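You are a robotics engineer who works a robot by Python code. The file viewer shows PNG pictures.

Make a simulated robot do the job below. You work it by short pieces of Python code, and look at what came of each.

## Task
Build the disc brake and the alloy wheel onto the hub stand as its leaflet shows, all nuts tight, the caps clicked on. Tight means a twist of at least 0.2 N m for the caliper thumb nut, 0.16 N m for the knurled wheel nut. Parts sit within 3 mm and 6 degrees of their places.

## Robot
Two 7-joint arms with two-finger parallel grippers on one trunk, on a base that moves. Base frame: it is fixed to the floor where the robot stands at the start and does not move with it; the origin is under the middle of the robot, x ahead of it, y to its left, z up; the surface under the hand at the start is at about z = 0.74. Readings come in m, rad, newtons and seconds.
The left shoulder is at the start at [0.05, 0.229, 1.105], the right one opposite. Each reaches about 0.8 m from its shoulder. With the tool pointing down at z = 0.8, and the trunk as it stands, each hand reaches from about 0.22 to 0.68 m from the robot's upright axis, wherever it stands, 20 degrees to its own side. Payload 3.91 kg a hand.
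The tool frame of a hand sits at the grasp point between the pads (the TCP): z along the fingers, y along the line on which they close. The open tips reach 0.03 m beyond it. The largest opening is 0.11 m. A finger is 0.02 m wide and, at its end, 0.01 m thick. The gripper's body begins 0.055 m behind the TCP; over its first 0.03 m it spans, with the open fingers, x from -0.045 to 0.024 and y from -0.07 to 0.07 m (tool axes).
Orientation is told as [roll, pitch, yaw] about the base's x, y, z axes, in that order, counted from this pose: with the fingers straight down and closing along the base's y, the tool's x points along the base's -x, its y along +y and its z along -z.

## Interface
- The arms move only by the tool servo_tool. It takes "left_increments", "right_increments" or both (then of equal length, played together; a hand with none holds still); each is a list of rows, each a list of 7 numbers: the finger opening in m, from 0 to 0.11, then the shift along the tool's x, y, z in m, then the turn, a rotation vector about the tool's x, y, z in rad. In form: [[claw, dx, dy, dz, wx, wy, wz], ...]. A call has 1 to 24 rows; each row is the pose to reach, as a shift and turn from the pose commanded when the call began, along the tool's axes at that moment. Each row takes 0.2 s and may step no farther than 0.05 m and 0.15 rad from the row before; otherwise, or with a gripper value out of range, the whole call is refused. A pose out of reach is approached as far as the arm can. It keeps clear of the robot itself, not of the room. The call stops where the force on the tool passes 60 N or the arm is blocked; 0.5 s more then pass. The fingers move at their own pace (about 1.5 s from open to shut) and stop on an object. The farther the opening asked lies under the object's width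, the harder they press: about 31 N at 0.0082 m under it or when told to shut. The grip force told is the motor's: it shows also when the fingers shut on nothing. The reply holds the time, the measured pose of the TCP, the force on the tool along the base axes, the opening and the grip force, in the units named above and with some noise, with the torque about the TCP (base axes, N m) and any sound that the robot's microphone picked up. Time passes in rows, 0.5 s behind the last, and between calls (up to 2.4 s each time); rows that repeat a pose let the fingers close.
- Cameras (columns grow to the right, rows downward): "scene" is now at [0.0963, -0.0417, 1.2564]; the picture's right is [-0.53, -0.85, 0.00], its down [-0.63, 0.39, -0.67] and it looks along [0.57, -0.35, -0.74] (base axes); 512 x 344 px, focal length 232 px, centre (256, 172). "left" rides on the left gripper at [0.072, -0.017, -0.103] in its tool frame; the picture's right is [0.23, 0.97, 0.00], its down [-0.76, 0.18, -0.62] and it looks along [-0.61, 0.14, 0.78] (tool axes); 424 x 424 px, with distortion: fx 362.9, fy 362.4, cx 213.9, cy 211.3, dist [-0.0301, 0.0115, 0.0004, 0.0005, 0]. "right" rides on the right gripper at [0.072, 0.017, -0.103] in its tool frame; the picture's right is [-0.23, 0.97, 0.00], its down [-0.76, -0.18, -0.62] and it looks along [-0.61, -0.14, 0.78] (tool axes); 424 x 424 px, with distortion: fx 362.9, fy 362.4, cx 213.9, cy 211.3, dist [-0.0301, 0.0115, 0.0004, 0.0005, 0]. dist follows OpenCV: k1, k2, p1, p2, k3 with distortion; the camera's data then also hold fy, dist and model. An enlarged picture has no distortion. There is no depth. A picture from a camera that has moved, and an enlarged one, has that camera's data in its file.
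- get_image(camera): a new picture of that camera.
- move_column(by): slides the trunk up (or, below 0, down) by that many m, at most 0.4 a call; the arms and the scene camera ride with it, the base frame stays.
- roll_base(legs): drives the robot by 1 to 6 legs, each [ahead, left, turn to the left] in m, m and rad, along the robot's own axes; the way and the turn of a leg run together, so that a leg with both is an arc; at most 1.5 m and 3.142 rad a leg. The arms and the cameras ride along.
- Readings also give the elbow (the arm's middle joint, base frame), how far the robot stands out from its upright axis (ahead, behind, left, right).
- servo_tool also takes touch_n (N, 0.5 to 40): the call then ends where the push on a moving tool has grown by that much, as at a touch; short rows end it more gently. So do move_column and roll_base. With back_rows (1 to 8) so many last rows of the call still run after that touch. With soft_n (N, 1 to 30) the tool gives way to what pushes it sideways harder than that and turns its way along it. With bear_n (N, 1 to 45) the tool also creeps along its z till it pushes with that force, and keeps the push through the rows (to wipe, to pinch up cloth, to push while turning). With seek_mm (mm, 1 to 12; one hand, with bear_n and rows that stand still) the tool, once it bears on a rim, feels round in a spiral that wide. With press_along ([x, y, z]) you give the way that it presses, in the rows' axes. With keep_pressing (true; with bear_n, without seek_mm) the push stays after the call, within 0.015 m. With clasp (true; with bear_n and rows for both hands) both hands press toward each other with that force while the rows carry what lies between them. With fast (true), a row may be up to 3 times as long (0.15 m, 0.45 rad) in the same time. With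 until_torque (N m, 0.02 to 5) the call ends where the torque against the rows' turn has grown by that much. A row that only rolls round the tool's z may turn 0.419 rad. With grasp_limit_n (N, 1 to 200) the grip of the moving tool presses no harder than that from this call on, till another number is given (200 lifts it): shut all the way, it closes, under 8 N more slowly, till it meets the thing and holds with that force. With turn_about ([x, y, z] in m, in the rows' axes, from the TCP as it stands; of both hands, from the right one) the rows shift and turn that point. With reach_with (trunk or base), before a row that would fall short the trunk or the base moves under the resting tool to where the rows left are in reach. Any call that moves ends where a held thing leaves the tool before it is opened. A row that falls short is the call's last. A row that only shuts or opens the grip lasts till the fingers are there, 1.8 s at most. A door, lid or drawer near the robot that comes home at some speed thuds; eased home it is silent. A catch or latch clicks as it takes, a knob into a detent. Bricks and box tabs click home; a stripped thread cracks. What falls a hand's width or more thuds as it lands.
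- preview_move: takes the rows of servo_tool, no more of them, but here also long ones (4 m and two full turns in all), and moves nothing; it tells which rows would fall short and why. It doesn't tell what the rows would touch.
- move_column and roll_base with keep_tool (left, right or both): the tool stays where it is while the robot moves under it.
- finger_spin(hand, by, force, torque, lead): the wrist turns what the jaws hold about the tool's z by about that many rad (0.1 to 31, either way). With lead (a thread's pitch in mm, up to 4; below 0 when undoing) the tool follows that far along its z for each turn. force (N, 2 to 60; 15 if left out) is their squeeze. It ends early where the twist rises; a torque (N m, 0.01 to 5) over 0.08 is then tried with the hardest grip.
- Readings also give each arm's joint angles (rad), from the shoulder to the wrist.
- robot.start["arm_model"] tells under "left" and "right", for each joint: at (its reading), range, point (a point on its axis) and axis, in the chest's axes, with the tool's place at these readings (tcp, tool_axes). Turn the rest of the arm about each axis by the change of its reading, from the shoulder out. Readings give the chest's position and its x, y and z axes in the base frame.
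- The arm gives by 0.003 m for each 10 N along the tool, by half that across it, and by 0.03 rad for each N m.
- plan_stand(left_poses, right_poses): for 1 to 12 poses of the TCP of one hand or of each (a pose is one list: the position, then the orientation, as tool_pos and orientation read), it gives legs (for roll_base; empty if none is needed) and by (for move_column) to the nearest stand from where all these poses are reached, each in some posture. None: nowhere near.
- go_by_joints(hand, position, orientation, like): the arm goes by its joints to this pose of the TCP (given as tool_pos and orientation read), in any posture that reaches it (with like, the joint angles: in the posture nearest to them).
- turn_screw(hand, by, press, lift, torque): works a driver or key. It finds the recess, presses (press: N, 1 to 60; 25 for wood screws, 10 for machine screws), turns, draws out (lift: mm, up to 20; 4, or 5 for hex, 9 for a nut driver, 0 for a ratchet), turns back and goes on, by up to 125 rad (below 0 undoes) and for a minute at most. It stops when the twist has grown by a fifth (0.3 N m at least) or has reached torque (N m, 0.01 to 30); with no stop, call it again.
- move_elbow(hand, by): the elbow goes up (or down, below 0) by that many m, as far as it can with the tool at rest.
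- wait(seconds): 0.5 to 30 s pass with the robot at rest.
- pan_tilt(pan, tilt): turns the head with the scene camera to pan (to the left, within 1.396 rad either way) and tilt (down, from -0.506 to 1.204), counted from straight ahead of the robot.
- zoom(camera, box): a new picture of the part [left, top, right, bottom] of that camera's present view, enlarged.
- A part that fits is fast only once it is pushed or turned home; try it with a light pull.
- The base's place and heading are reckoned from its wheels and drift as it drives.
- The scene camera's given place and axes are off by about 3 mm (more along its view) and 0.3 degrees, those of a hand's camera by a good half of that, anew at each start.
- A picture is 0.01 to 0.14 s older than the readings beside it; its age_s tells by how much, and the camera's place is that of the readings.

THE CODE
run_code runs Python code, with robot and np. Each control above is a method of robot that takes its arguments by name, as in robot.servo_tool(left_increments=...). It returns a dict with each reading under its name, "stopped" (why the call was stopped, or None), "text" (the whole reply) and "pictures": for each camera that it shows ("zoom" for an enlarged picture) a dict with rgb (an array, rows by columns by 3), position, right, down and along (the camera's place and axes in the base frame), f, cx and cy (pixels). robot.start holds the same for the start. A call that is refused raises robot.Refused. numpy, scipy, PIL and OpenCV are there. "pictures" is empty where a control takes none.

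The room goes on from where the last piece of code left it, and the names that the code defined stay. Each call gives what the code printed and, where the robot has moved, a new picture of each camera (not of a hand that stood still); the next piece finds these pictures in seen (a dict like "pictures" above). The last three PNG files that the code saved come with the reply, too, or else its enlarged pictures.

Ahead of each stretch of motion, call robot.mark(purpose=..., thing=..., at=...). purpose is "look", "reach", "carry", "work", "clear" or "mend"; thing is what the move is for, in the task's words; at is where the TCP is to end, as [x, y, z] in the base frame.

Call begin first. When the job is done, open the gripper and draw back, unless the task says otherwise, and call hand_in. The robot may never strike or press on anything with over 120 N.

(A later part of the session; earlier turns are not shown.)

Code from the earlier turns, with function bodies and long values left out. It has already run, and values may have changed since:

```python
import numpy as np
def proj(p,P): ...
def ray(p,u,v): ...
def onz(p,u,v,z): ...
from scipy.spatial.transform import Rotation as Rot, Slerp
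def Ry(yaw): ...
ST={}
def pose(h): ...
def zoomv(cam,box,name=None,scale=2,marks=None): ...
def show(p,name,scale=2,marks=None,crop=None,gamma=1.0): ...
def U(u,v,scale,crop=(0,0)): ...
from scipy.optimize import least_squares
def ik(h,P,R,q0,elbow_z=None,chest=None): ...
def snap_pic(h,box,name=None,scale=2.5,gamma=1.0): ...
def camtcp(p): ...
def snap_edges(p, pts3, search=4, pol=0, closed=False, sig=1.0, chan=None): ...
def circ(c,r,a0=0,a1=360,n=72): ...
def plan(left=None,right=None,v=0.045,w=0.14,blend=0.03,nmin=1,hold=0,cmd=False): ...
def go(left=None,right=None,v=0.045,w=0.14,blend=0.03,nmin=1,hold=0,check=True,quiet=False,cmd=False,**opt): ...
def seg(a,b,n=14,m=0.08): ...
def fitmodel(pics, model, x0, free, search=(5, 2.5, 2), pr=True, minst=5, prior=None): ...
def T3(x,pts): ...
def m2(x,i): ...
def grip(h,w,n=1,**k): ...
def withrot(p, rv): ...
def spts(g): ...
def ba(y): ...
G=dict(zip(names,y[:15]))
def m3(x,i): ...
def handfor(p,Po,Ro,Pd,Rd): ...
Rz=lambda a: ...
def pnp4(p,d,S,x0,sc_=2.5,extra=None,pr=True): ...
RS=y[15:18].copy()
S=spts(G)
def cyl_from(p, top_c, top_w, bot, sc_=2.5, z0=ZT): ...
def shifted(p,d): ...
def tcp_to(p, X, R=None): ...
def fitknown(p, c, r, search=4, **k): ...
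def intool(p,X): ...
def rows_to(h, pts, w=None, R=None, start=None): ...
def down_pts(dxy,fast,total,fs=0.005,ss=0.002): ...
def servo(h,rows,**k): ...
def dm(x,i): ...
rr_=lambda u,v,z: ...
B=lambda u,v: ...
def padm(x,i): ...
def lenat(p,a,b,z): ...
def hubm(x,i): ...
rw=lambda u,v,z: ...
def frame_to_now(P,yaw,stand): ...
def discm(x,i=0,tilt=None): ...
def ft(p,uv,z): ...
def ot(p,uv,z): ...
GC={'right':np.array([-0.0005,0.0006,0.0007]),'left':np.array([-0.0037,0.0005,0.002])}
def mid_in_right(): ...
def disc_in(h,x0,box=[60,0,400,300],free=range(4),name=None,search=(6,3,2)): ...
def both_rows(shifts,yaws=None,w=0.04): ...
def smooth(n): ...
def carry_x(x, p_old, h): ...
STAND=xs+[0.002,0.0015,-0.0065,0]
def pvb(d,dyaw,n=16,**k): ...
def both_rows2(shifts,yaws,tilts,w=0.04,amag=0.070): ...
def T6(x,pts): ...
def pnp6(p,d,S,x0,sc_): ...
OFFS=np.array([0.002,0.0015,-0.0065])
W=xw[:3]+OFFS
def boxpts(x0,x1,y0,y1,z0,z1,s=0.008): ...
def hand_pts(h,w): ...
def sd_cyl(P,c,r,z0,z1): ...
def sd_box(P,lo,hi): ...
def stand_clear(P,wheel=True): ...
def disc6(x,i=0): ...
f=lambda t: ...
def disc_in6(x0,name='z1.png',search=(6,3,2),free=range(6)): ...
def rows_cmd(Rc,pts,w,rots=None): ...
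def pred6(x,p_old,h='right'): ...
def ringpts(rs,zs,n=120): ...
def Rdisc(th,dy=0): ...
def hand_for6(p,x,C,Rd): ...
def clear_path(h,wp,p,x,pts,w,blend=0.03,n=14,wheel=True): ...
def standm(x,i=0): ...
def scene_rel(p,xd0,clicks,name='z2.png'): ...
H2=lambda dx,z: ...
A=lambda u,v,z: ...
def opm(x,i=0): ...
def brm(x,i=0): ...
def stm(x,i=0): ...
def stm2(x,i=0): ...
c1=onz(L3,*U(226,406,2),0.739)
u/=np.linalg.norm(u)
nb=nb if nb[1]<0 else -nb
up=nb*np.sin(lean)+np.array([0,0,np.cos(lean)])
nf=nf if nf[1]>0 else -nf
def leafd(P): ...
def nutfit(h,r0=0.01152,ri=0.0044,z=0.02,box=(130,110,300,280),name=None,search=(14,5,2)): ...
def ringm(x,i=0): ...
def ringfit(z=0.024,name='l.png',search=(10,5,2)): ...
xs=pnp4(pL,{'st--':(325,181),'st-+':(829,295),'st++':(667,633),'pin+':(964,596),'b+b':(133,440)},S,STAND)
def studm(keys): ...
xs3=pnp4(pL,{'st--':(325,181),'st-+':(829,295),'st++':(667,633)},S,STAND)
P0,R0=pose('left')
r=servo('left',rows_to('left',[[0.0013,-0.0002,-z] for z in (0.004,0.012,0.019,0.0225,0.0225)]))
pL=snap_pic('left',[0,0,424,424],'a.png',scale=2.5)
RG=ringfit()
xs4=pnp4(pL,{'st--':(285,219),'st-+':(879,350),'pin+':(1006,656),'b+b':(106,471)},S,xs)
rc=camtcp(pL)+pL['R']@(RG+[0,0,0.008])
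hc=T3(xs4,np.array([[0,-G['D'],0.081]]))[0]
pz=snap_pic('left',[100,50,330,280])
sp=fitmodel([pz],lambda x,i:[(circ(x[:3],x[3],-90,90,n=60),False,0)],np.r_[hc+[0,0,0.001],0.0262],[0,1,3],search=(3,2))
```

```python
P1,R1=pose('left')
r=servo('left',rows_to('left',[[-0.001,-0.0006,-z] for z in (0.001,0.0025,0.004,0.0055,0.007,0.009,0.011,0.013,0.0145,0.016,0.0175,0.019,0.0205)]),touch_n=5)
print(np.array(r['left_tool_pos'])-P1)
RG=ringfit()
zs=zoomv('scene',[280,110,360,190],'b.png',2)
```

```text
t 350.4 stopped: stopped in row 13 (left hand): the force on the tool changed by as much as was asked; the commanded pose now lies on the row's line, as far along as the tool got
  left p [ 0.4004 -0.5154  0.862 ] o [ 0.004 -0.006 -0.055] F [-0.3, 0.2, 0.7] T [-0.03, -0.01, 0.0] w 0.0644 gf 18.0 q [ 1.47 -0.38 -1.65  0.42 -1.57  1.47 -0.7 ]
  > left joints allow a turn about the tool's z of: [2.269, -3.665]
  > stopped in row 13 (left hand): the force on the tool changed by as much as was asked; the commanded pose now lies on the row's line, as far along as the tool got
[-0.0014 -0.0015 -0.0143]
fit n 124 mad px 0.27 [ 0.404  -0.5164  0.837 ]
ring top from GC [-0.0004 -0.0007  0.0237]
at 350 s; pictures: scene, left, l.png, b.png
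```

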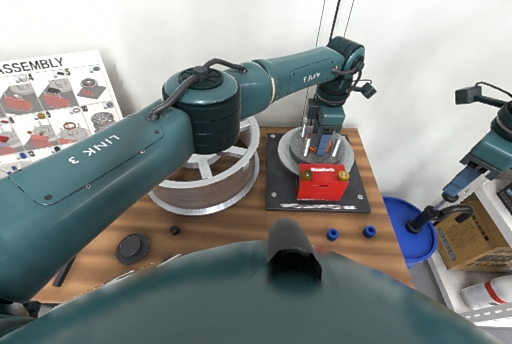

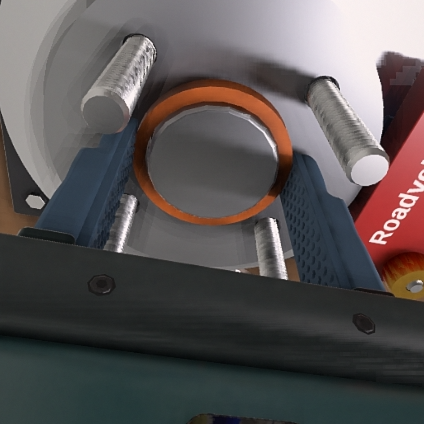

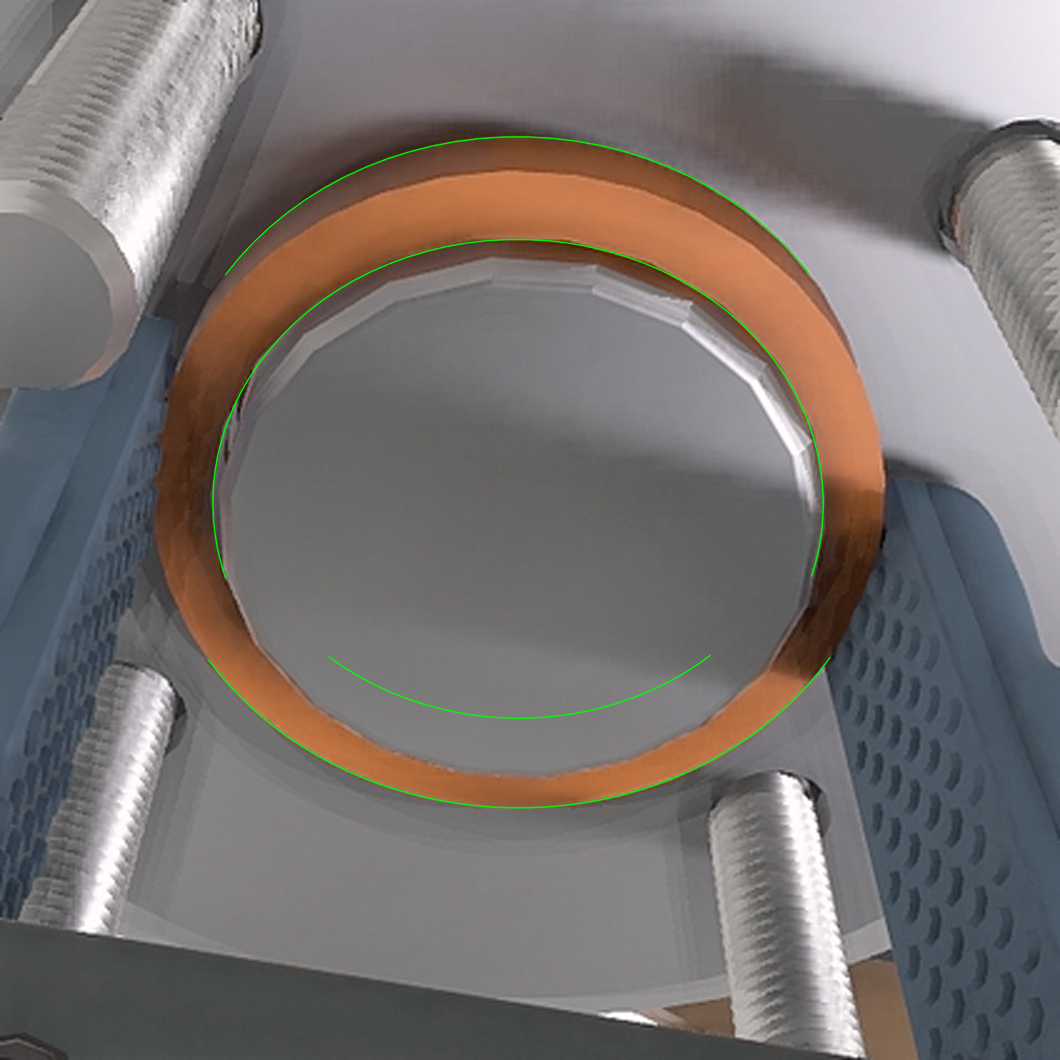

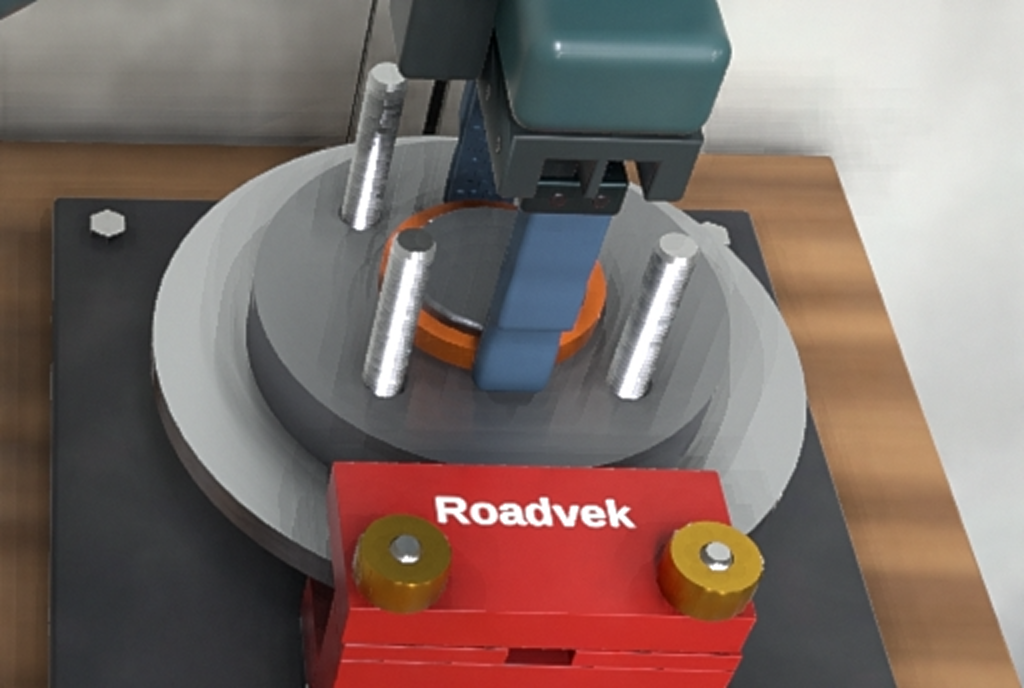

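```python
HUBT=np.array([0.4012,-0.5158]); al=-0.054-np.pi/8; e=np.array([np.cos(al),np.sin(al),0]); psi=al+np.pi
def chk(rl,rr,chest=None):
    for name,c,z in (('pick',W[:2],0.868),('up',W[:2],1.035),('mid',(W[:2]+HUBT)/2,1.035),('over',HUBT,1.035),('seat',HUBT,0.885)):
        out=[]
        for h,s_,r_,q0 in (('left',1,rl,[1.5,0.3,-1.6,1.2,-1.55,1.5,2.2]),('right',-1,rr,[1.5,0.2,-1.6,1.2,-1.55,1.5,0.2])):
            P=np.r_[c,z]+s_*r_*e
            q,e1,e2,el=ik(h,P,Ry(psi),np.array(q0),chest=chest); out.append((h,P.round(3),q.round(2),round(e1,4),el.round(2)))
        print(name,*out[0]); print('     ',*out[1])
chk(0.125,0.12)
PLs=[list(np.r_[c,z]+0.125*e)+[0,0,psi] for c,z in((W[:2],0.868),(W[:2],1.035),(HUBT,1.035),(HUBT,0.885))]
for rr_ in (0.12,0.09):
    PRs=[list(np.r_[c,z]-rr_*e)+[0,0,psi] for c,z in((W[:2],0.86),(W[:2],1.035),(HUBT,1.035),(HUBT,0.875))]
    print(robot.plan_stand(left_poses=[[float(a) for a in p_] for p_ in PLs],right_poses=[[float(a) for a in p_] for p_ in PRs])['text'])
```

```text
pick left [ 0.828 -0.581  0.868] [ 1.49  0.77 -1.62  1.19 -1.59  1.45  1.66] 0.0 [ 0.96 -0.32  1.09]
      right [ 0.607 -0.475  0.868] [ 1.47 -0.12 -1.62  1.06 -1.64  1.49 -0.06] 0.0 [ 0.36 -0.31  1.08]
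up left [ 0.828 -0.581  1.035] [ 1.76  0.74 -1.53  1.13 -1.51  1.78  1.64] 0.0 [ 0.96 -0.32  1.16]
      right [ 0.607 -0.475  1.035] [ 1.8  -0.14 -1.54  0.99 -1.38  1.69 -0.1 ] 0.0 [ 0.36 -0.3   1.18]
mid left [ 0.671 -0.575  1.035] [ 1.74  0.43 -1.5   1.09 -1.5   1.77  1.92] 0.0 [ 0.87 -0.35  1.16]
      right [ 0.45  -0.47   1.035] [ 1.72  0.33 -1.43  1.4  -1.46  1.78 -0.16] 0.0 [ 0.22 -0.29  1.16]
over left [ 0.514 -0.57   1.035] [ 1.74 -0.06 -1.46  0.63 -1.55  1.76  1.94] 0.0 [ 0.72 -0.35  1.17]
      right [ 0.293 -0.464  1.035] [ 1.75  0.7  -1.48  1.49 -1.45  1.78 -0.44] 0.0 [ 0.12 -0.22  1.16]
seat left [ 0.514 -0.57   0.885] [ 1.52 -0.01 -1.61  0.74 -1.58  1.5   2.  ] 0.0 [ 0.73 -0.36  1.1 ]
      right [ 0.293 -0.464  0.885] [ 1.53  0.73 -1.63  1.55 -1.6   1.48 -0.43] 0.0 [ 0.12 -0.22  1.1 ]
legs: None
by: None
legs: None
by: None
at 350 s; pictures: scene
```

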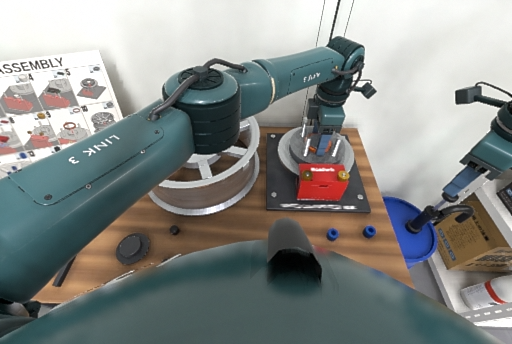

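```python
F=lambda L:[[float(a) for a in p_] for p_ in L]
PRs=[list(np.r_[c,z]-0.12*e)+[0,0,psi] for c,z in((W[:2],0.868),(W[:2],1.035),(HUBT,1.035),(HUBT,0.885))]
for i in range(4):
    print(i,'L',robot.plan_stand(left_poses=F(PLs[i:i+1]))['text'].replace('\n',' '),'| R',robot.plan_stand(right_poses=F(PRs[i:i+1]))['text'].replace('\n',' '))
def longrows(h,poses,w):
    P,R0_=pose(h); out=[]; y0=ST[h+'_orientation'][2]
    for p_,y in poses:
        out.append([w]+[float(a) for a in R0_.T@(np.array(p_)-P)]+[0,0,float(-(y-y0))])
    return out
def test(rl,rr,zt=1.035):
    L=[([0.40,-0.515,0.95],-0.055),([0.62,-0.5,0.97],1.3),(np.r_[W[:2],0.95]+rl*e,psi)]+[(np.r_[c,z]+rl*e,psi) for c,z in((W[:2],0.868),(W[:2],zt),(HUBT,zt),(HUBT,0.885))]
    R_=[([0.19,-0.33,0.93],2.2),([0.33,-0.36,0.97],2.4),(np.r_[W[:2],0.95]-rr*e,psi)]+[(np.r_[c,z]-rr*e,psi) for c,z in((W[:2],0.868),(W[:2],zt),(HUBT,zt),(HUBT,0.885))]
    print(rl,rr,robot.preview_move(left_increments=longrows('left',L,0.04),right_increments=longrows('right',R_,0.04))['text'])
test(0.125,0.12); test(0.125,0.09)
```

```text
0 L legs: [[0.0, 0.0, -0.262]] by: -0.1 | R legs: [[0.0, 0.075, 0.0], [0.0, 0.0, 0.262]] by: -0.2
1 L legs: [[0.0, 0.075, 0.0], [0.0, 0.0, -0.262]] by: -0.1 | R legs: [[0.0, 0.075, 0.0], [0.0, 0.0, 0.262]] by: -0.1
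2 L legs: [[-0.075, 0.0, 0.0], [0.0, 0.0, -1.047]] by: -0.1 | R legs: [] by: 0.0
3 L legs: [[0.0, 0.0, -0.262]] by: -0.1 | R legs: [] by: -0.1
0.125 0.12 every row is in reach
0.125 0.09 every row is in reach
at 350 s; pictures: scene
```

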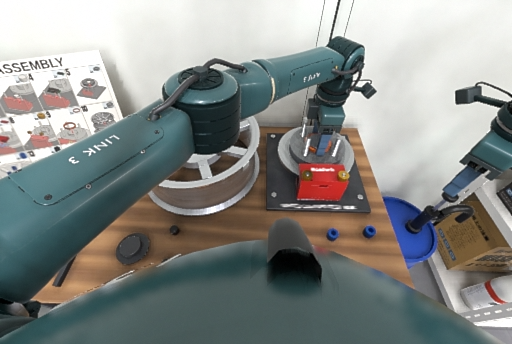

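```python
sp_=withrot(zoomv('scene',[0,0,512,344]),RS)
b1=onz(sp_,0,193,0.739+0.0065)+OFFS; b2=onz(sp_,75,178,0.739+0.0065)+OFFS; print('bottom edge',b1,b2,[(b-c1)@nb for b in(b1,b2)])
o=np.array(sp_['position'])+OFFS
for uv in ((99,53),(0,64),(128,135)):
    d=ray(sp_,*uv); d=d[1] if isinstance(d,tuple) else d
    t=((c1-o)@nf)/(d@nf); X=o+t*d; print(uv,X.round(3),'along',round((X-c1)@u,3),'up',round((X-c1)@up,3))
for rl,z,ps in ((0.125,0.868,psi),(0.10,0.863,psi),(0.09,0.858,psi),(0.13,0.868,al)):
    H=np.r_[W[:2],z]+rl*e+hand_pts('left',0.035)@Ry(ps).T
    Q=H-c1; a,b,c=Q@u,Q@up,Q@nf
    print(rl,np.sqrt(np.maximum(0,a-0.43)**2+np.maximum(0,b-0.31)**2+c**2).min().round(3),'ymin',H[:,1].min().round(3))
```

```text
bottom edge [ 1.24626469 -0.44215417  0.739     ] [ 1.06848733 -0.48825337  0.739     ] [np.float64(0.004988684484992825), np.float64(0.004769940990103084)]
(99, 53) [ 0.94  -0.674  0.996] along 0.423 up 0.299
(0, 64) [ 1.144 -0.622  0.997] along 0.213 up 0.301
(128, 135) [ 0.913 -0.573  0.819] along 0.424 up 0.093
0.125 0.022 ymin -0.651
0.1 0.04 ymin -0.64
0.09 0.047 ymin -0.636
0.13 0.058 ymin -0.653
at 350 s; pictures: 417_zoom.png
```

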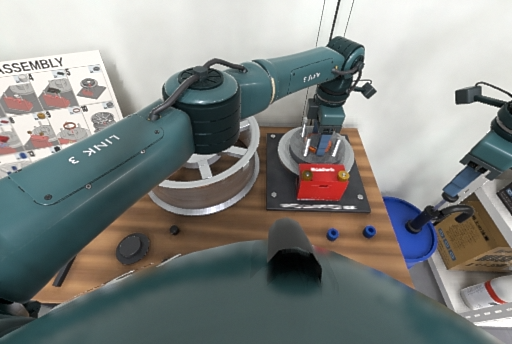

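```python
pr0=robot.get_image(camera='right')['pictures']['right']; PRr,RRr=pose('right')
def fake(pr0,P0,R0_,P,R):
    q=dict(pr0); D=R@R0_.T
    q['position']=P+D@(np.array(pr0['position'])-P0)
    for k in('right','down','along'): q[k]=D@np.array(pr0[k])
    return q
holes=np.array([W+Rz(-0.054)@[sx*0.0353,sy*0.0353,0] for sx in(1,-1) for sy in(1,-1)])
for rr_,z in ((0.11,0.866),(0.10,0.863),(0.095,0.861),(0.09,0.858),(0.085,0.856)):
    q=fake(pr0,PRr,RRr,np.r_[W[:2],z]-rr_*e,Ry(psi)); print(rr_,proj(q,holes).round().tolist())
```

```text
0.11 [[-123.0, -319.0], [58.0, -1170.0], [112.0, -11.0], [308.0, -197.0]]
0.1 [[-92.0, -247.0], [106.0, -822.0], [121.0, 23.0], [313.0, -146.0]]
0.095 [[-81.0, -216.0], [122.0, -711.0], [126.0, 40.0], [316.0, -122.0]]
0.09 [[-73.0, -188.0], [133.0, -630.0], [129.0, 58.0], [320.0, -99.0]]
0.085 [[-63.0, -160.0], [145.0, -552.0], [134.0, 74.0], [322.0, -77.0]]
at 350 s; pictures: none, as the robot has not moved
```

```python
test(0.115,0.095)
robot.mark(purpose="clear",thing="centring ring",at=[0.402,-0.512,0.935])
pts=[[0,0,0]]*2+[[0,0.0,0.005],[0,0,0.022],[0,0.001,0.046],[0.001,0.002,0.066],[0.003,0.003,0.074]]
r=servo('left',rows_to('left',pts,w=0.074))
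pL=snap_pic('left',[0,0,424,424],'a.png',scale=2)
zs=zoomv('scene',[280,110,360,190],'b.png',2)
```

```text
0.115 0.095 every row is in reach
t 352.5 stopped: None
  left p [ 0.4044 -0.5122  0.9372] o [ 0.004 -0.006 -0.055] F [-0.2, -0.1, 0.9] T [-0.01, 0.03, 0.03] w 0.0741 gf 0.1 q [ 1.6  -0.31 -1.59  0.56 -1.53  1.58 -0.64]
  > left joints allow a turn about the tool's z of: [2.269, -3.665]
at 353 s; pictures: scene, left, a.png, b.png
```

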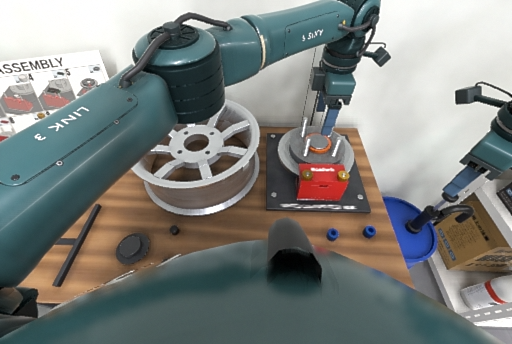

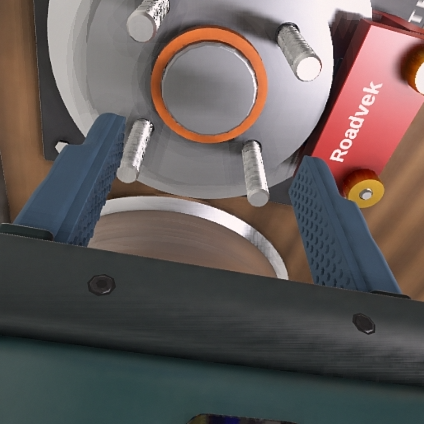

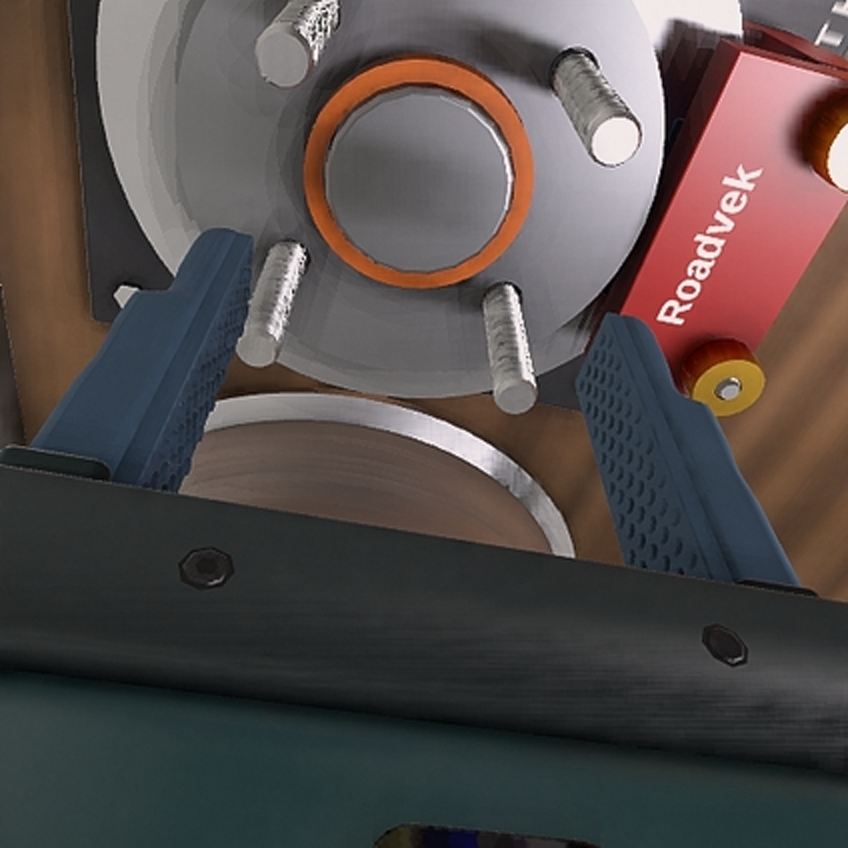

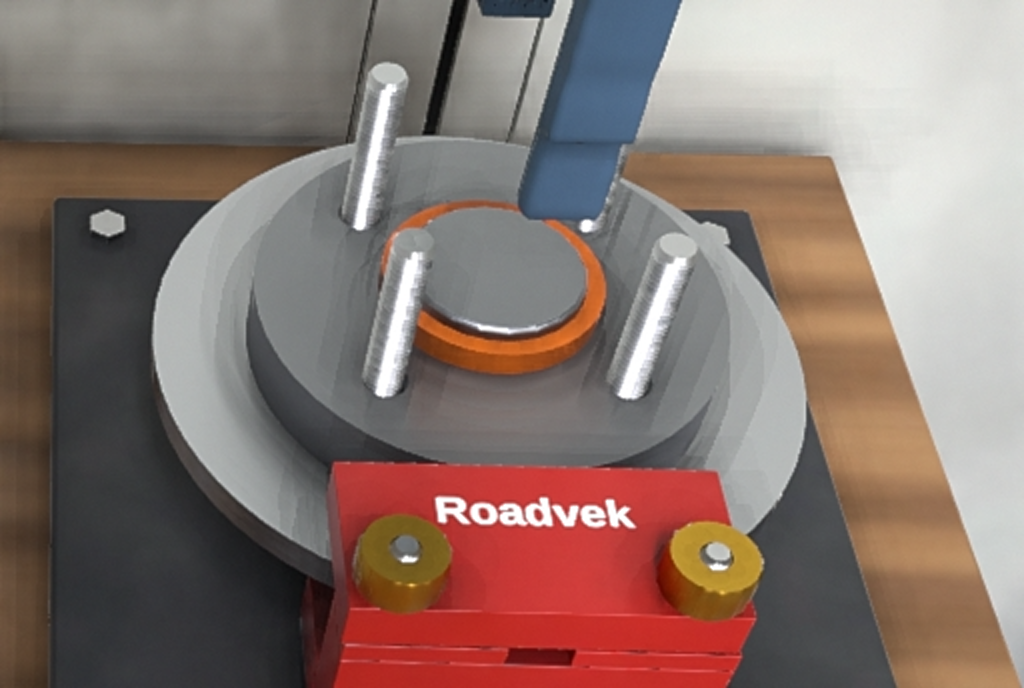

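```python
from scipy.spatial import cKDTree
GL=np.r_[W[:2],0.92]+0.115*e; GR=np.r_[W[:2],0.92]-0.095*e
wl=[([0.62,-0.50,0.95],1.25,0.042),([0.76,-0.53,0.945],2.35,0.042),(GL,psi,0.042)]
wr=[([0.28,-0.36,0.94],2.35,0.04),([0.50,-0.43,0.94],2.6,0.04),(GR,psi,0.04)]
kw=plan(left=wl,right=wr,hold=1)
def rowposes(h,rows):
    P,R0_=pose(h); return [(P+R0_@np.array(r_[1:4]),R0_@Rot.from_rotvec(r_[4:]).as_matrix(),r_[0]) for r_ in rows]
def pairgap(kw):
    out=[]
    for (Pl,Rl,wl_),(Pr,Rr,wr_) in zip(rowposes('left',kw['left_increments']),rowposes('right',kw['right_increments'])):
        A=Pl+hand_pts('left',wl_)@Rl.T; B=Pr+hand_pts('right',wr_)@Rr.T
        out.append((round(cKDTree(A).query(B)[0].min(),3),round(leafd(A)[0],3),round(A[:,1].min(),3)))
    return np.array(out).T
print(pairgap(kw))
robot.mark(purpose="reach",thing="alloy wheel",at=[float(GL[0]),float(GL[1]),0.866])
r=go(left=wl,right=wr,hold=1)
pL=snap_pic('left',[0,0,424,424],'a.png',scale=2.5)
pR=snap_pic('right',[0,0,424,424],'b.png',scale=2.5)
zs=zoomv('scene',[115,85,275,225],'c.png',2)
```

```text
[[ 0.104  0.108  0.113  0.106  0.1    0.095  0.092  0.089  0.088  0.086
   0.081  0.072  0.065  0.059  0.056  0.054  0.053  0.051  0.048  0.053
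   0.054  0.054  0.054]
 [ 0.436  0.415  0.393  0.368  0.345  0.324  0.304  0.285  0.267  0.249
   0.231  0.214  0.196  0.171  0.15   0.133  0.122  0.111  0.092  0.073
   0.06   0.054  0.054]
 [-0.582 -0.581 -0.58  -0.583 -0.592 -0.599 -0.604 -0.607 -0.609 -0.61
  -0.61  -0.611 -0.612 -0.615 -0.616 -0.615 -0.613 -0.61  -0.611 -0.627
  -0.64  -0.646 -0.646]]
t 357.4 stopped: None
  left p [ 0.8178 -0.5777  0.9176] o [ 2.00e-03 -8.00e-03  2.69e+00] F [-0.5, -0.1, 0.2] T [0.0, 0.01, -0.01] w 0.0422 gf 0.0 q [ 1.62  0.78 -1.66  1.23 -1.52  1.53  1.69]
  right p [ 0.6289 -0.4853  0.9191] o [1.000e-03 1.000e-03 2.689e+00] F [-0.3, -0.1, 0.1] T [0.03, -0.01, -0.02] w 0.0407 gf 0.1 q [ 1.5  -0.22 -1.44  0.92 -1.71  1.64 -0.11]
  > left joints allow a turn about the tool's z of: [4.712, -1.222]
  > right joints allow a turn about the tool's z of: [3.142, -2.793]
at 357 s; pictures: scene, right, left, a.png, b.png, c.png
```

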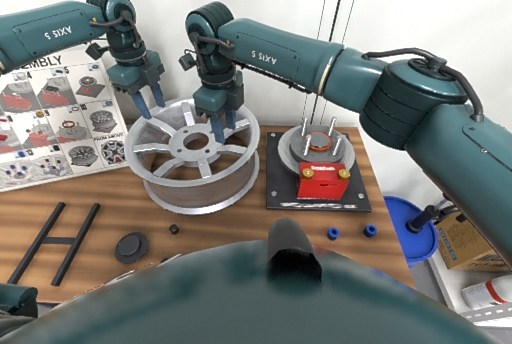

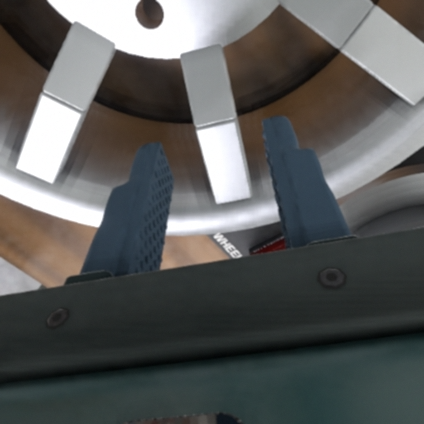

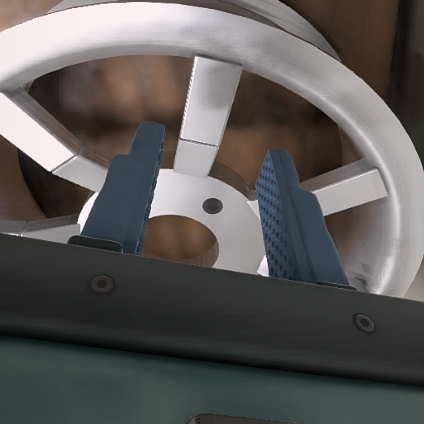

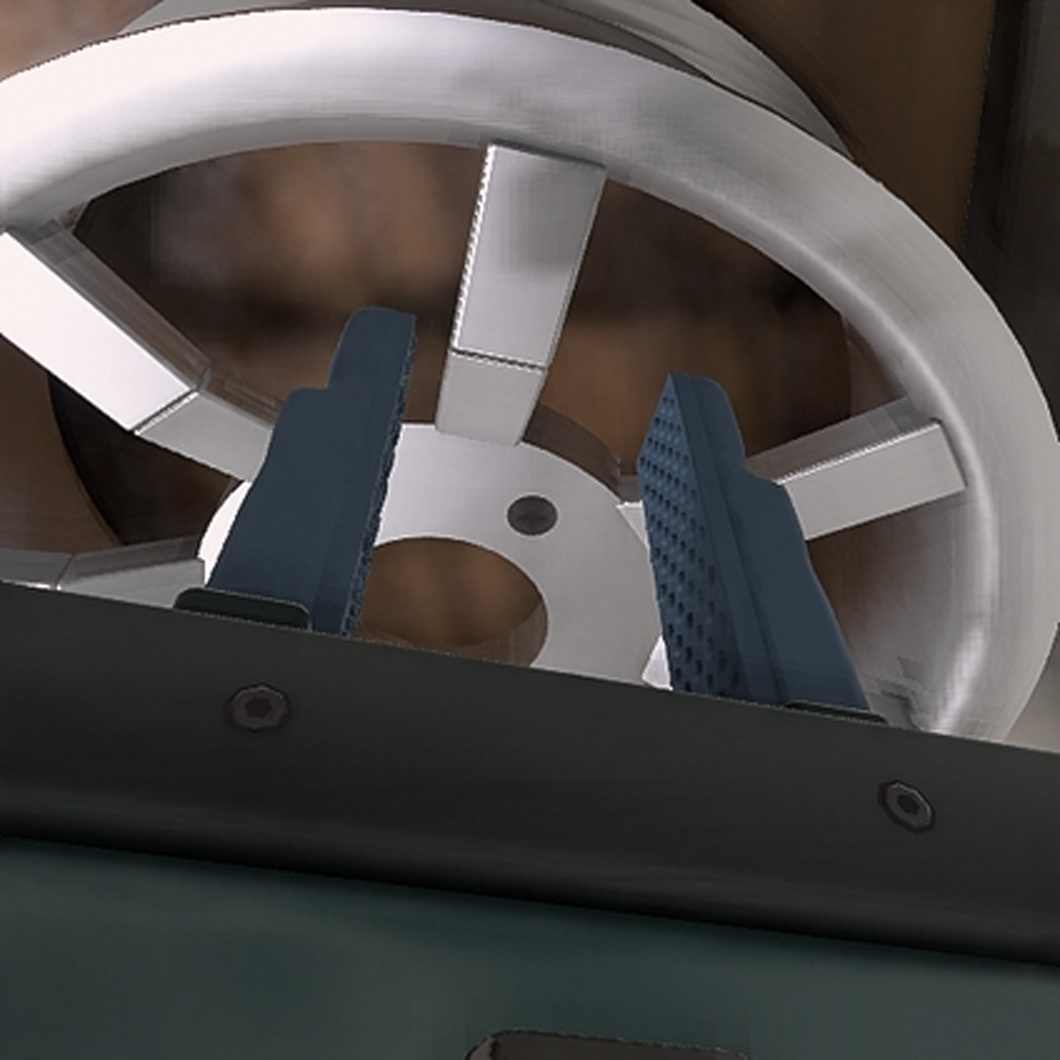

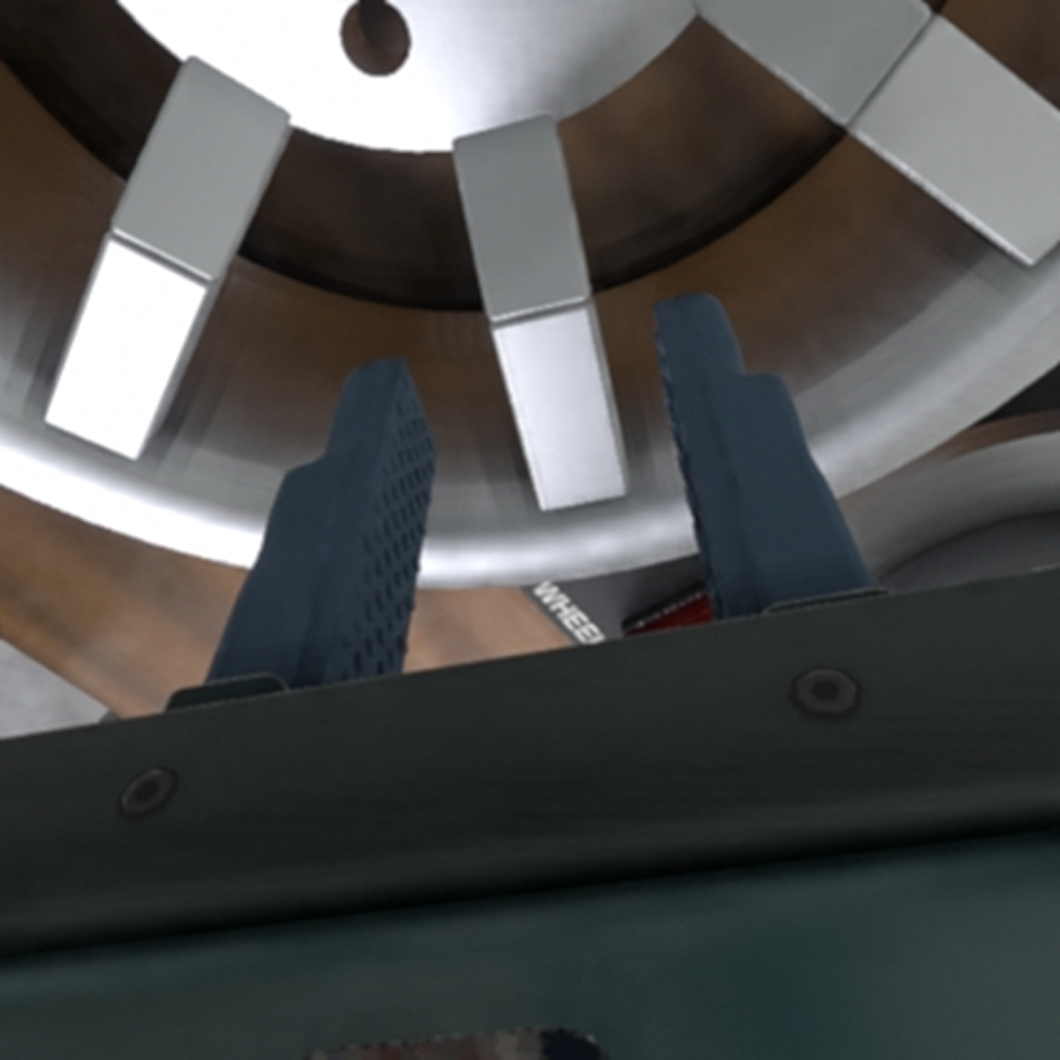

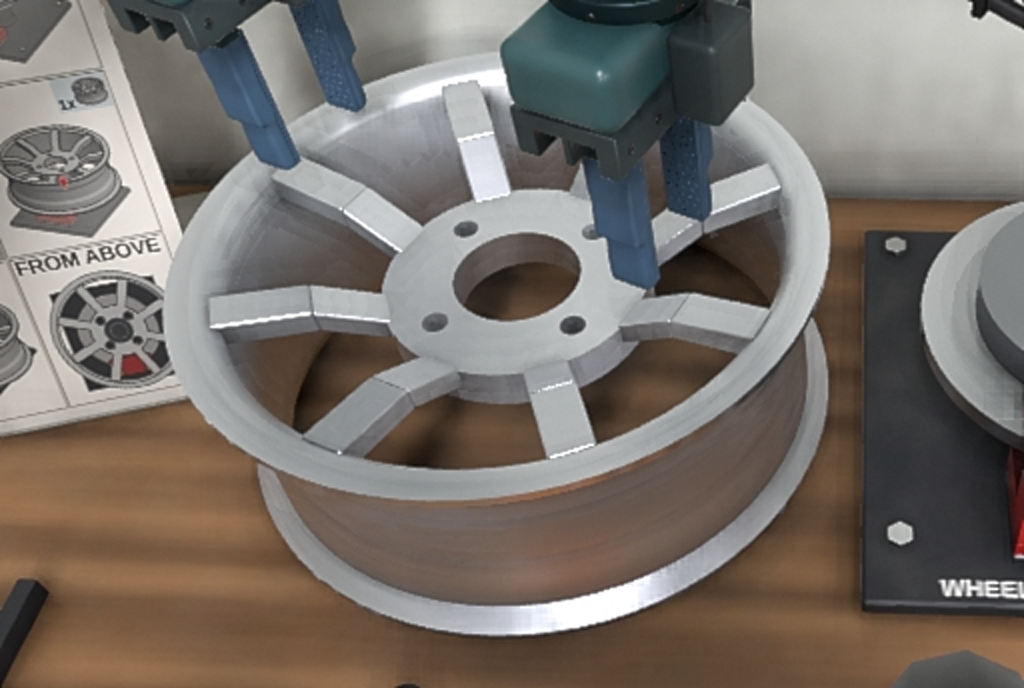

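```python
def wpt(sh,key):
    kind,a=key[0],np.radians(key[1])
    if kind=='h': return np.array([0.05*np.cos(a),0.05*np.sin(a),0])
    r_,z={'r':sh[0:2],'k':sh[2:4],'e':sh[4:6]}[kind]; w=sh[6]/2*key[2]
    return np.array([r_*np.cos(a)-w*np.sin(a),r_*np.sin(a)+w*np.cos(a),z])
cR={('r',157.5,-1):(454,142),('r',157.5,1):(556,116),('k',157.5,-1):(494,324),('k',157.5,1):(589,299),('e',157.5,-1):(541,510),('e',157.5,1):(625,493),
('r',112.5,-1):(189,57),('r',112.5,1):(291,116),('k',112.5,-1):(113,234),('k',112.5,1):(212,283),('e',112.5,-1):(46,420),('e',112.5,1):(137,459),('k',202.5,-1):(848,126),('k',202.5,1):(934,12),('e',202.5,-1):(1033,266),('h',135):(376,37)}
cL={('e',-22.5,1):(492,143),('e',-22.5,-1):(605,166),('k',-22.5,1):(451,349),('k',-22.5,-1):(548,369),('r',-22.5,1):(437,428),('r',-22.5,-1):(518,445),('k',22.5,1):(135,433),('k',22.5,-1):(197,390),('e',-67.5,1):(940,422),('e',-67.5,-1):(966,488),('h',-45):(532,515)}
cS={('h',45):(434,322),('h',135):(572,325),('h',-45):(465,229),('e',22.5,-1):(209,297),('e',22.5,1):(211,328),('k',22.5,-1):(309,286),('k',22.5,1):(312,316),('e',112.5,-1):(552,459),('e',112.5,1):(595,446),('e',-67.5,1):(443,90),('k',-67.5,1):(459,140),('k',-67.5,-1):(493,132)}
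zr=withrot(zs,RS)
def f(x):
    sh=x[12:]; out=[]
    for i,(p_,C,s_) in enumerate(((pR,cR,2.5),(pL,cL,2.5),(zr,cS,2))):
        for k,uv in C.items(): out.append(proj(p_,T3(x[4*i:4*i+4],wpt(sh,k)[None]))[0]-U(*uv,s_))
    return np.concatenate(out+[[(x[2]-0.8305)*300,(x[6]-0.8315)*300]])
s=least_squares(f,np.r_[W,-0.054,W,-0.054,W,-0.054,0.068,0,0.1,0.018,0.145,0.025,0.02],x_scale=1e-3,loss='soft_l1')
print(s.x[:12].reshape(3,4).round(4),s.x[12:].round(4),np.sqrt(np.mean(s.fun**2)))
WR,WL,WS=s.x[:4],s.x[4:8],s.x[8:12]; SH=s.x[12:]
def spokes(x,angs=np.arange(22.5,360,45)):
    return [T3(x,np.array([wpt(SH,(k,a,sg)) for k,sg in (('r',1),('k',1),('e',1),('e',-1),('k',-1),('r',-1),('r',1))])) for a in angs]
def holes_(x,r_=0.007,z=0): return [T3(x,circ(wpt(SH,('h',a))+[0,0,z],r_,n=24)) for a in (45,135,225,315)]
show(zr,'c.png',2,marks=spokes(WS)+holes_(WS)+[T3(WS,circ([0,0,0],0.0335)),T3(WS,circ([0,0,0],0.07)),T3(WS,circ([0,0,-0.02],0.07)),T3(WS,circ([0,0,0.03],0.165))])
show(pR,'b.png',2.5,marks=spokes(WR,[112.5,157.5,202.5])+holes_(WR)[1:2])
show(pL,'a.png',2.5,marks=spokes(WL,[22.5,-22.5,-67.5])+holes_(WL)[3:]+[T3(WL,circ([0,0,0],0.0335))]+[s_-[0,0,0.016] for s_ in spokes(WL,[22.5,-67.5])])
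```

```text
[[ 0.7152 -0.5254  0.8305 -0.0479]
 [ 0.7134 -0.5244  0.831  -0.0506]
 [ 0.7128 -0.5281  0.8379 -0.0549]] [ 0.0679 -0.0005  0.1001  0.0175  0.1455  0.0243  0.0206] 0.614109364493459
at 357 s; pictures: c.png, b.png, a.png
```

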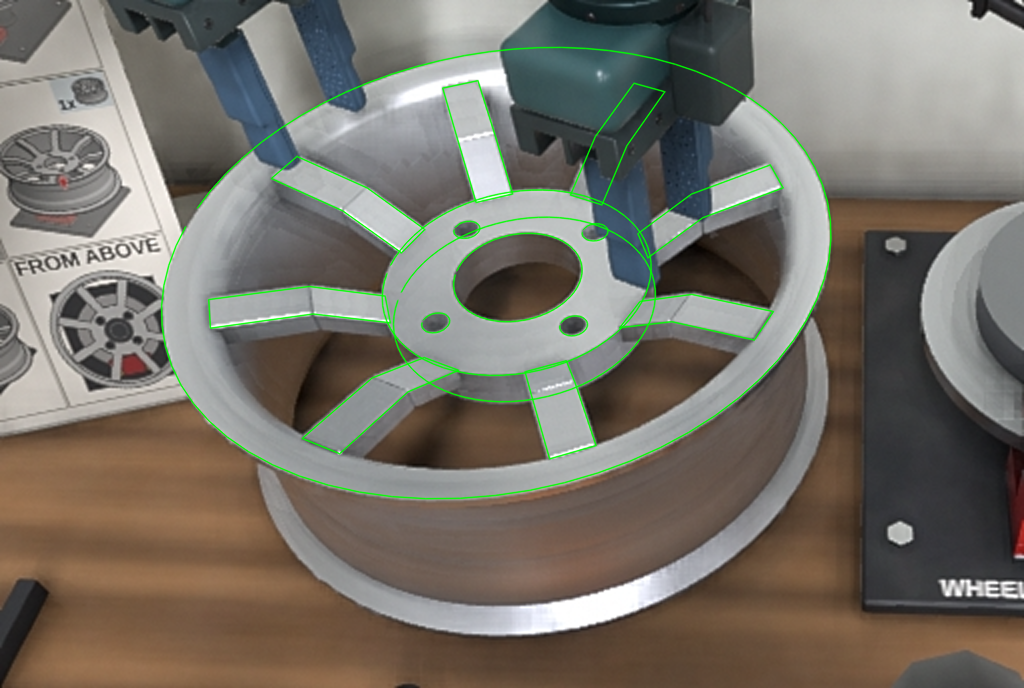

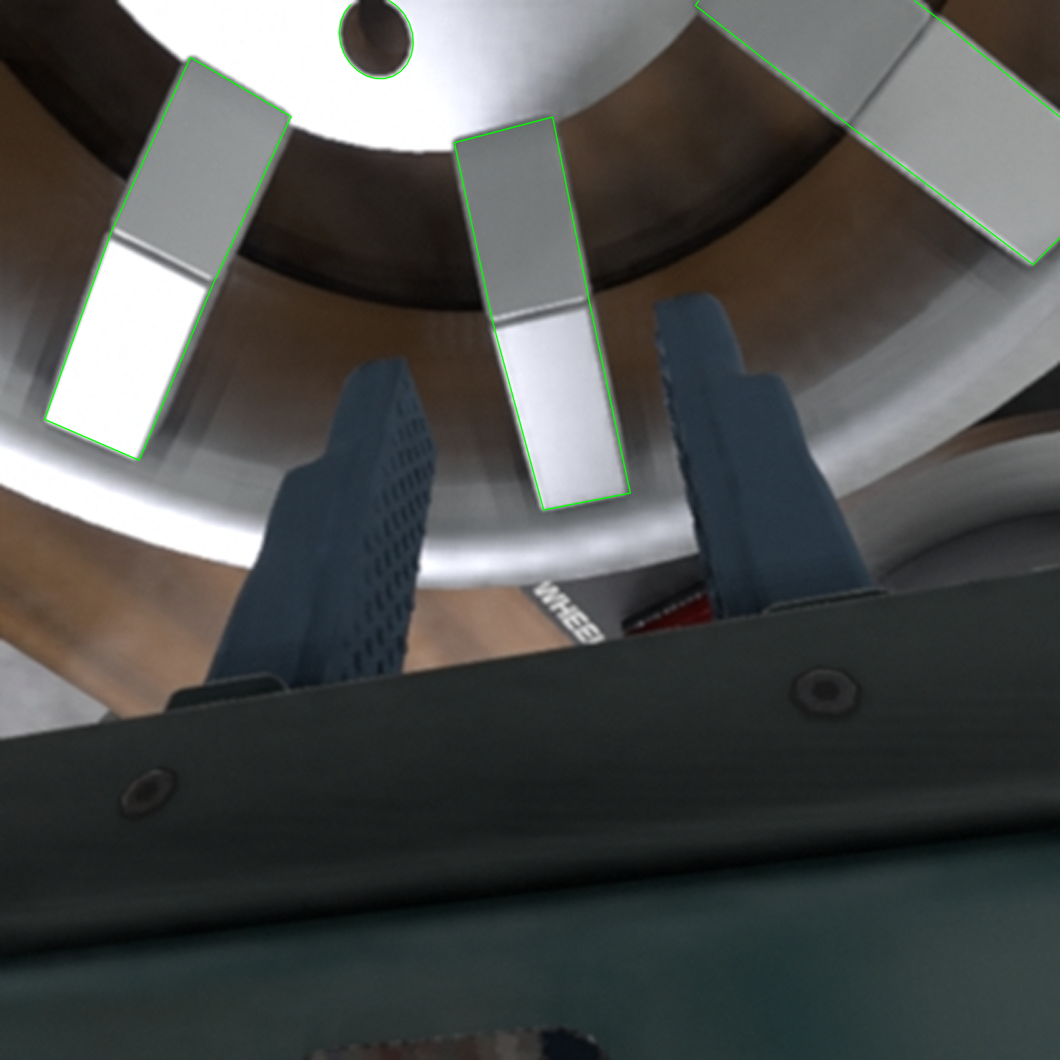

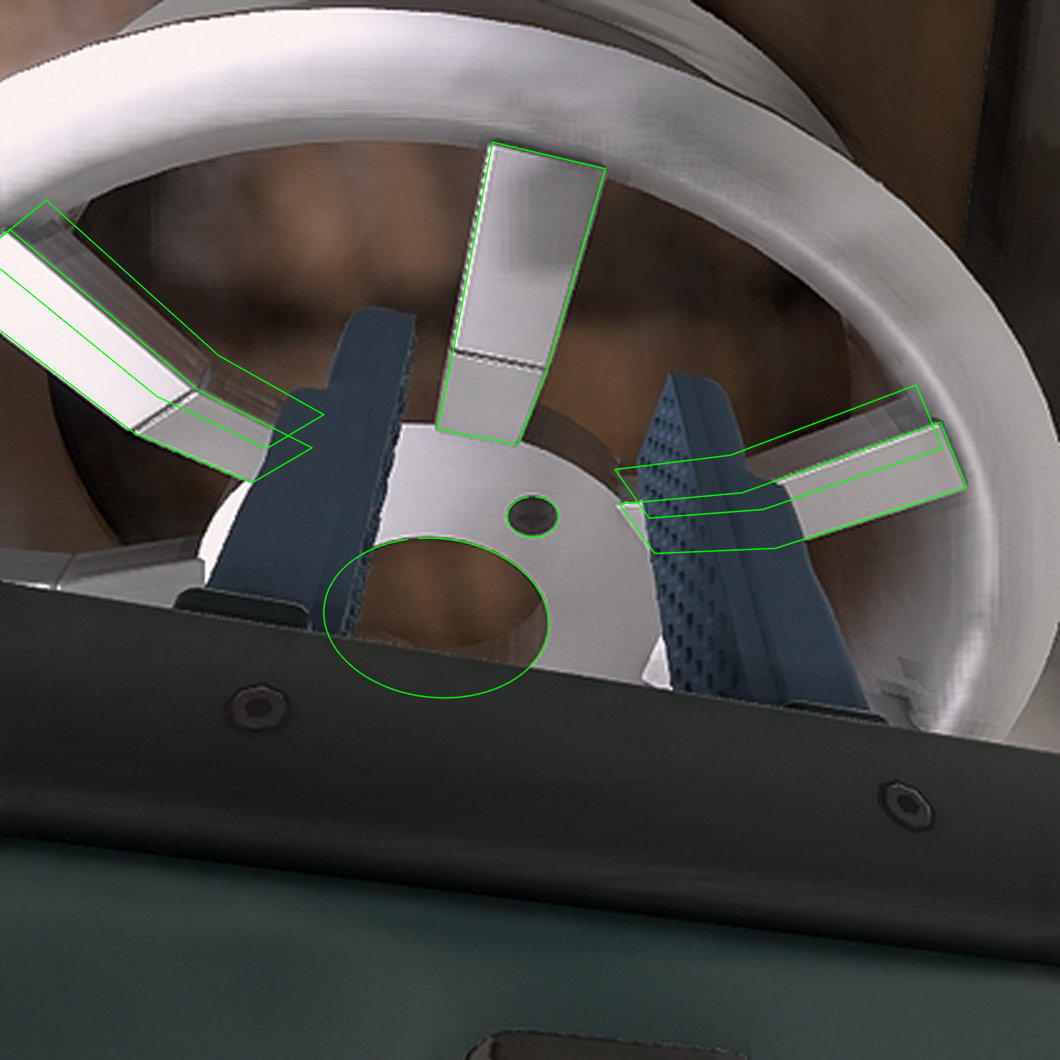

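```python
def gp(x,r_,a,z): return T3(x,np.array([[r_*np.cos(np.radians(a)),r_*np.sin(np.radians(a)),z]]))[0]
RwL=Ry(WL[3]+np.radians(157.5)); RwR=Ry(WR[3]+np.radians(157.5))
TL=tcp_to(pL,gp(WL,0.115,-22.5,0.025),RwL); TR=tcp_to(pR,gp(WR,0.095,157.5,0.020),RwR); print(TL,TR,np.linalg.norm(TL-TR))
print(leafd(TL+hand_pts('left',0.04)@RwL.T))
r=go(left=[(TL+[0,0,0.035],RwL,0.04),(TL,RwL,0.04)],right=[(TR+[0,0,0.035],RwR,0.04),(TR,RwR,0.04)],v=0.016,blend=0.015,hold=1)
def wheelm(angs,hs):
    def md(x,i=0):
        C=[]
        for a in angs:
            for sg in(1,-1):
                C+=[seg(wpt(SH,('r',a,sg)),wpt(SH,('k',a,sg)),10),seg(wpt(SH,('k',a,sg)),wpt(SH,('e',a,sg)),12)]
            C+=[seg(wpt(SH,('k',a,1)),wpt(SH,('k',a,-1)),8),seg(wpt(SH,('r',a,1)),wpt(SH,('r',a,-1)),8),seg(wpt(SH,('e',a,1)),wpt(SH,('e',a,-1)),8)]
        return [(T3(x,c_),False,0) for c_ in C]+[(T3(x,circ(wpt(SH,('h',a)),0.0068,n=24)),True,0) for a in hs]
    return md
mL=wheelm([-22.5],[]); mR=wheelm([157.5,112.5],[135])
pL=snap_pic('left',[0,0,424,424]); pR=snap_pic('right',[0,0,424,424])
WL2=fitmodel([pL],mL,WL,[0,1,2,3],search=(6,3,2)); WR2=fitmodel([pR],mR,WR,[0,1,2,3],search=(6,3,2))
for h,p_,x,X in (('left',pL,WL2,gp(WL2,0.115,-22.5,0.025)),('right',pR,WR2,gp(WR2,0.095,157.5,0.02))):
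    print(h,(intool(p_,X)-GC[h]).round(4),'yaw',round(x[3]+np.radians(157.5)-ST[h+'_orientation'][2],3))
show(pL,'a.png',2,marks=[m[0] for m in mL(WL2)]); show(pR,'b.png',2,marks=[m[0] for m in mR(WR2)])
```

```text
[ 0.81933664 -0.57363844  0.85762457] [ 0.62900065 -0.4840789   0.85154858] 0.2104414872670139
(np.float64(0.024770022656134382), np.float64(-0.001131500689219644))
t 359.2 stopped: None
  left p [ 0.8195 -0.5744  0.8555] o [1.000e-03 7.000e-03 2.702e+00] F [-0.8, 0.6, -0.7] T [0.02, 0.01, -0.02] w 0.0405 gf 0.0 q [ 1.51  0.78 -1.68  1.25 -1.57  1.41  1.72]
  right p [ 0.6292 -0.4859  0.854 ] o [2.000e-03 3.000e-03 2.707e+00] F [0.0, -0.2, 0.2] T [0.0, -0.01, 0.01] w 0.0407 gf 0.1 q [ 1.39 -0.22 -1.52  0.9  -1.77  1.53 -0.14]
  > left joints allow a turn about the tool's z of: [4.712, -1.222]
  > right joints allow a turn about the tool's z of: [3.142, -2.793]
fit n 55 mad px 0.33 [ 0.7179 -0.5235  0.8353 -0.0637]
fit n 56 mad px 0.26 [ 0.7159 -0.5248  0.8309 -0.037 ]
left [ 0.003   0.0002 -0.0053] yaw -0.017
right [-0.0003  0.0007  0.0006] yaw 0.005
at 359 s; pictures: scene, right, left, a.png, b.png
```

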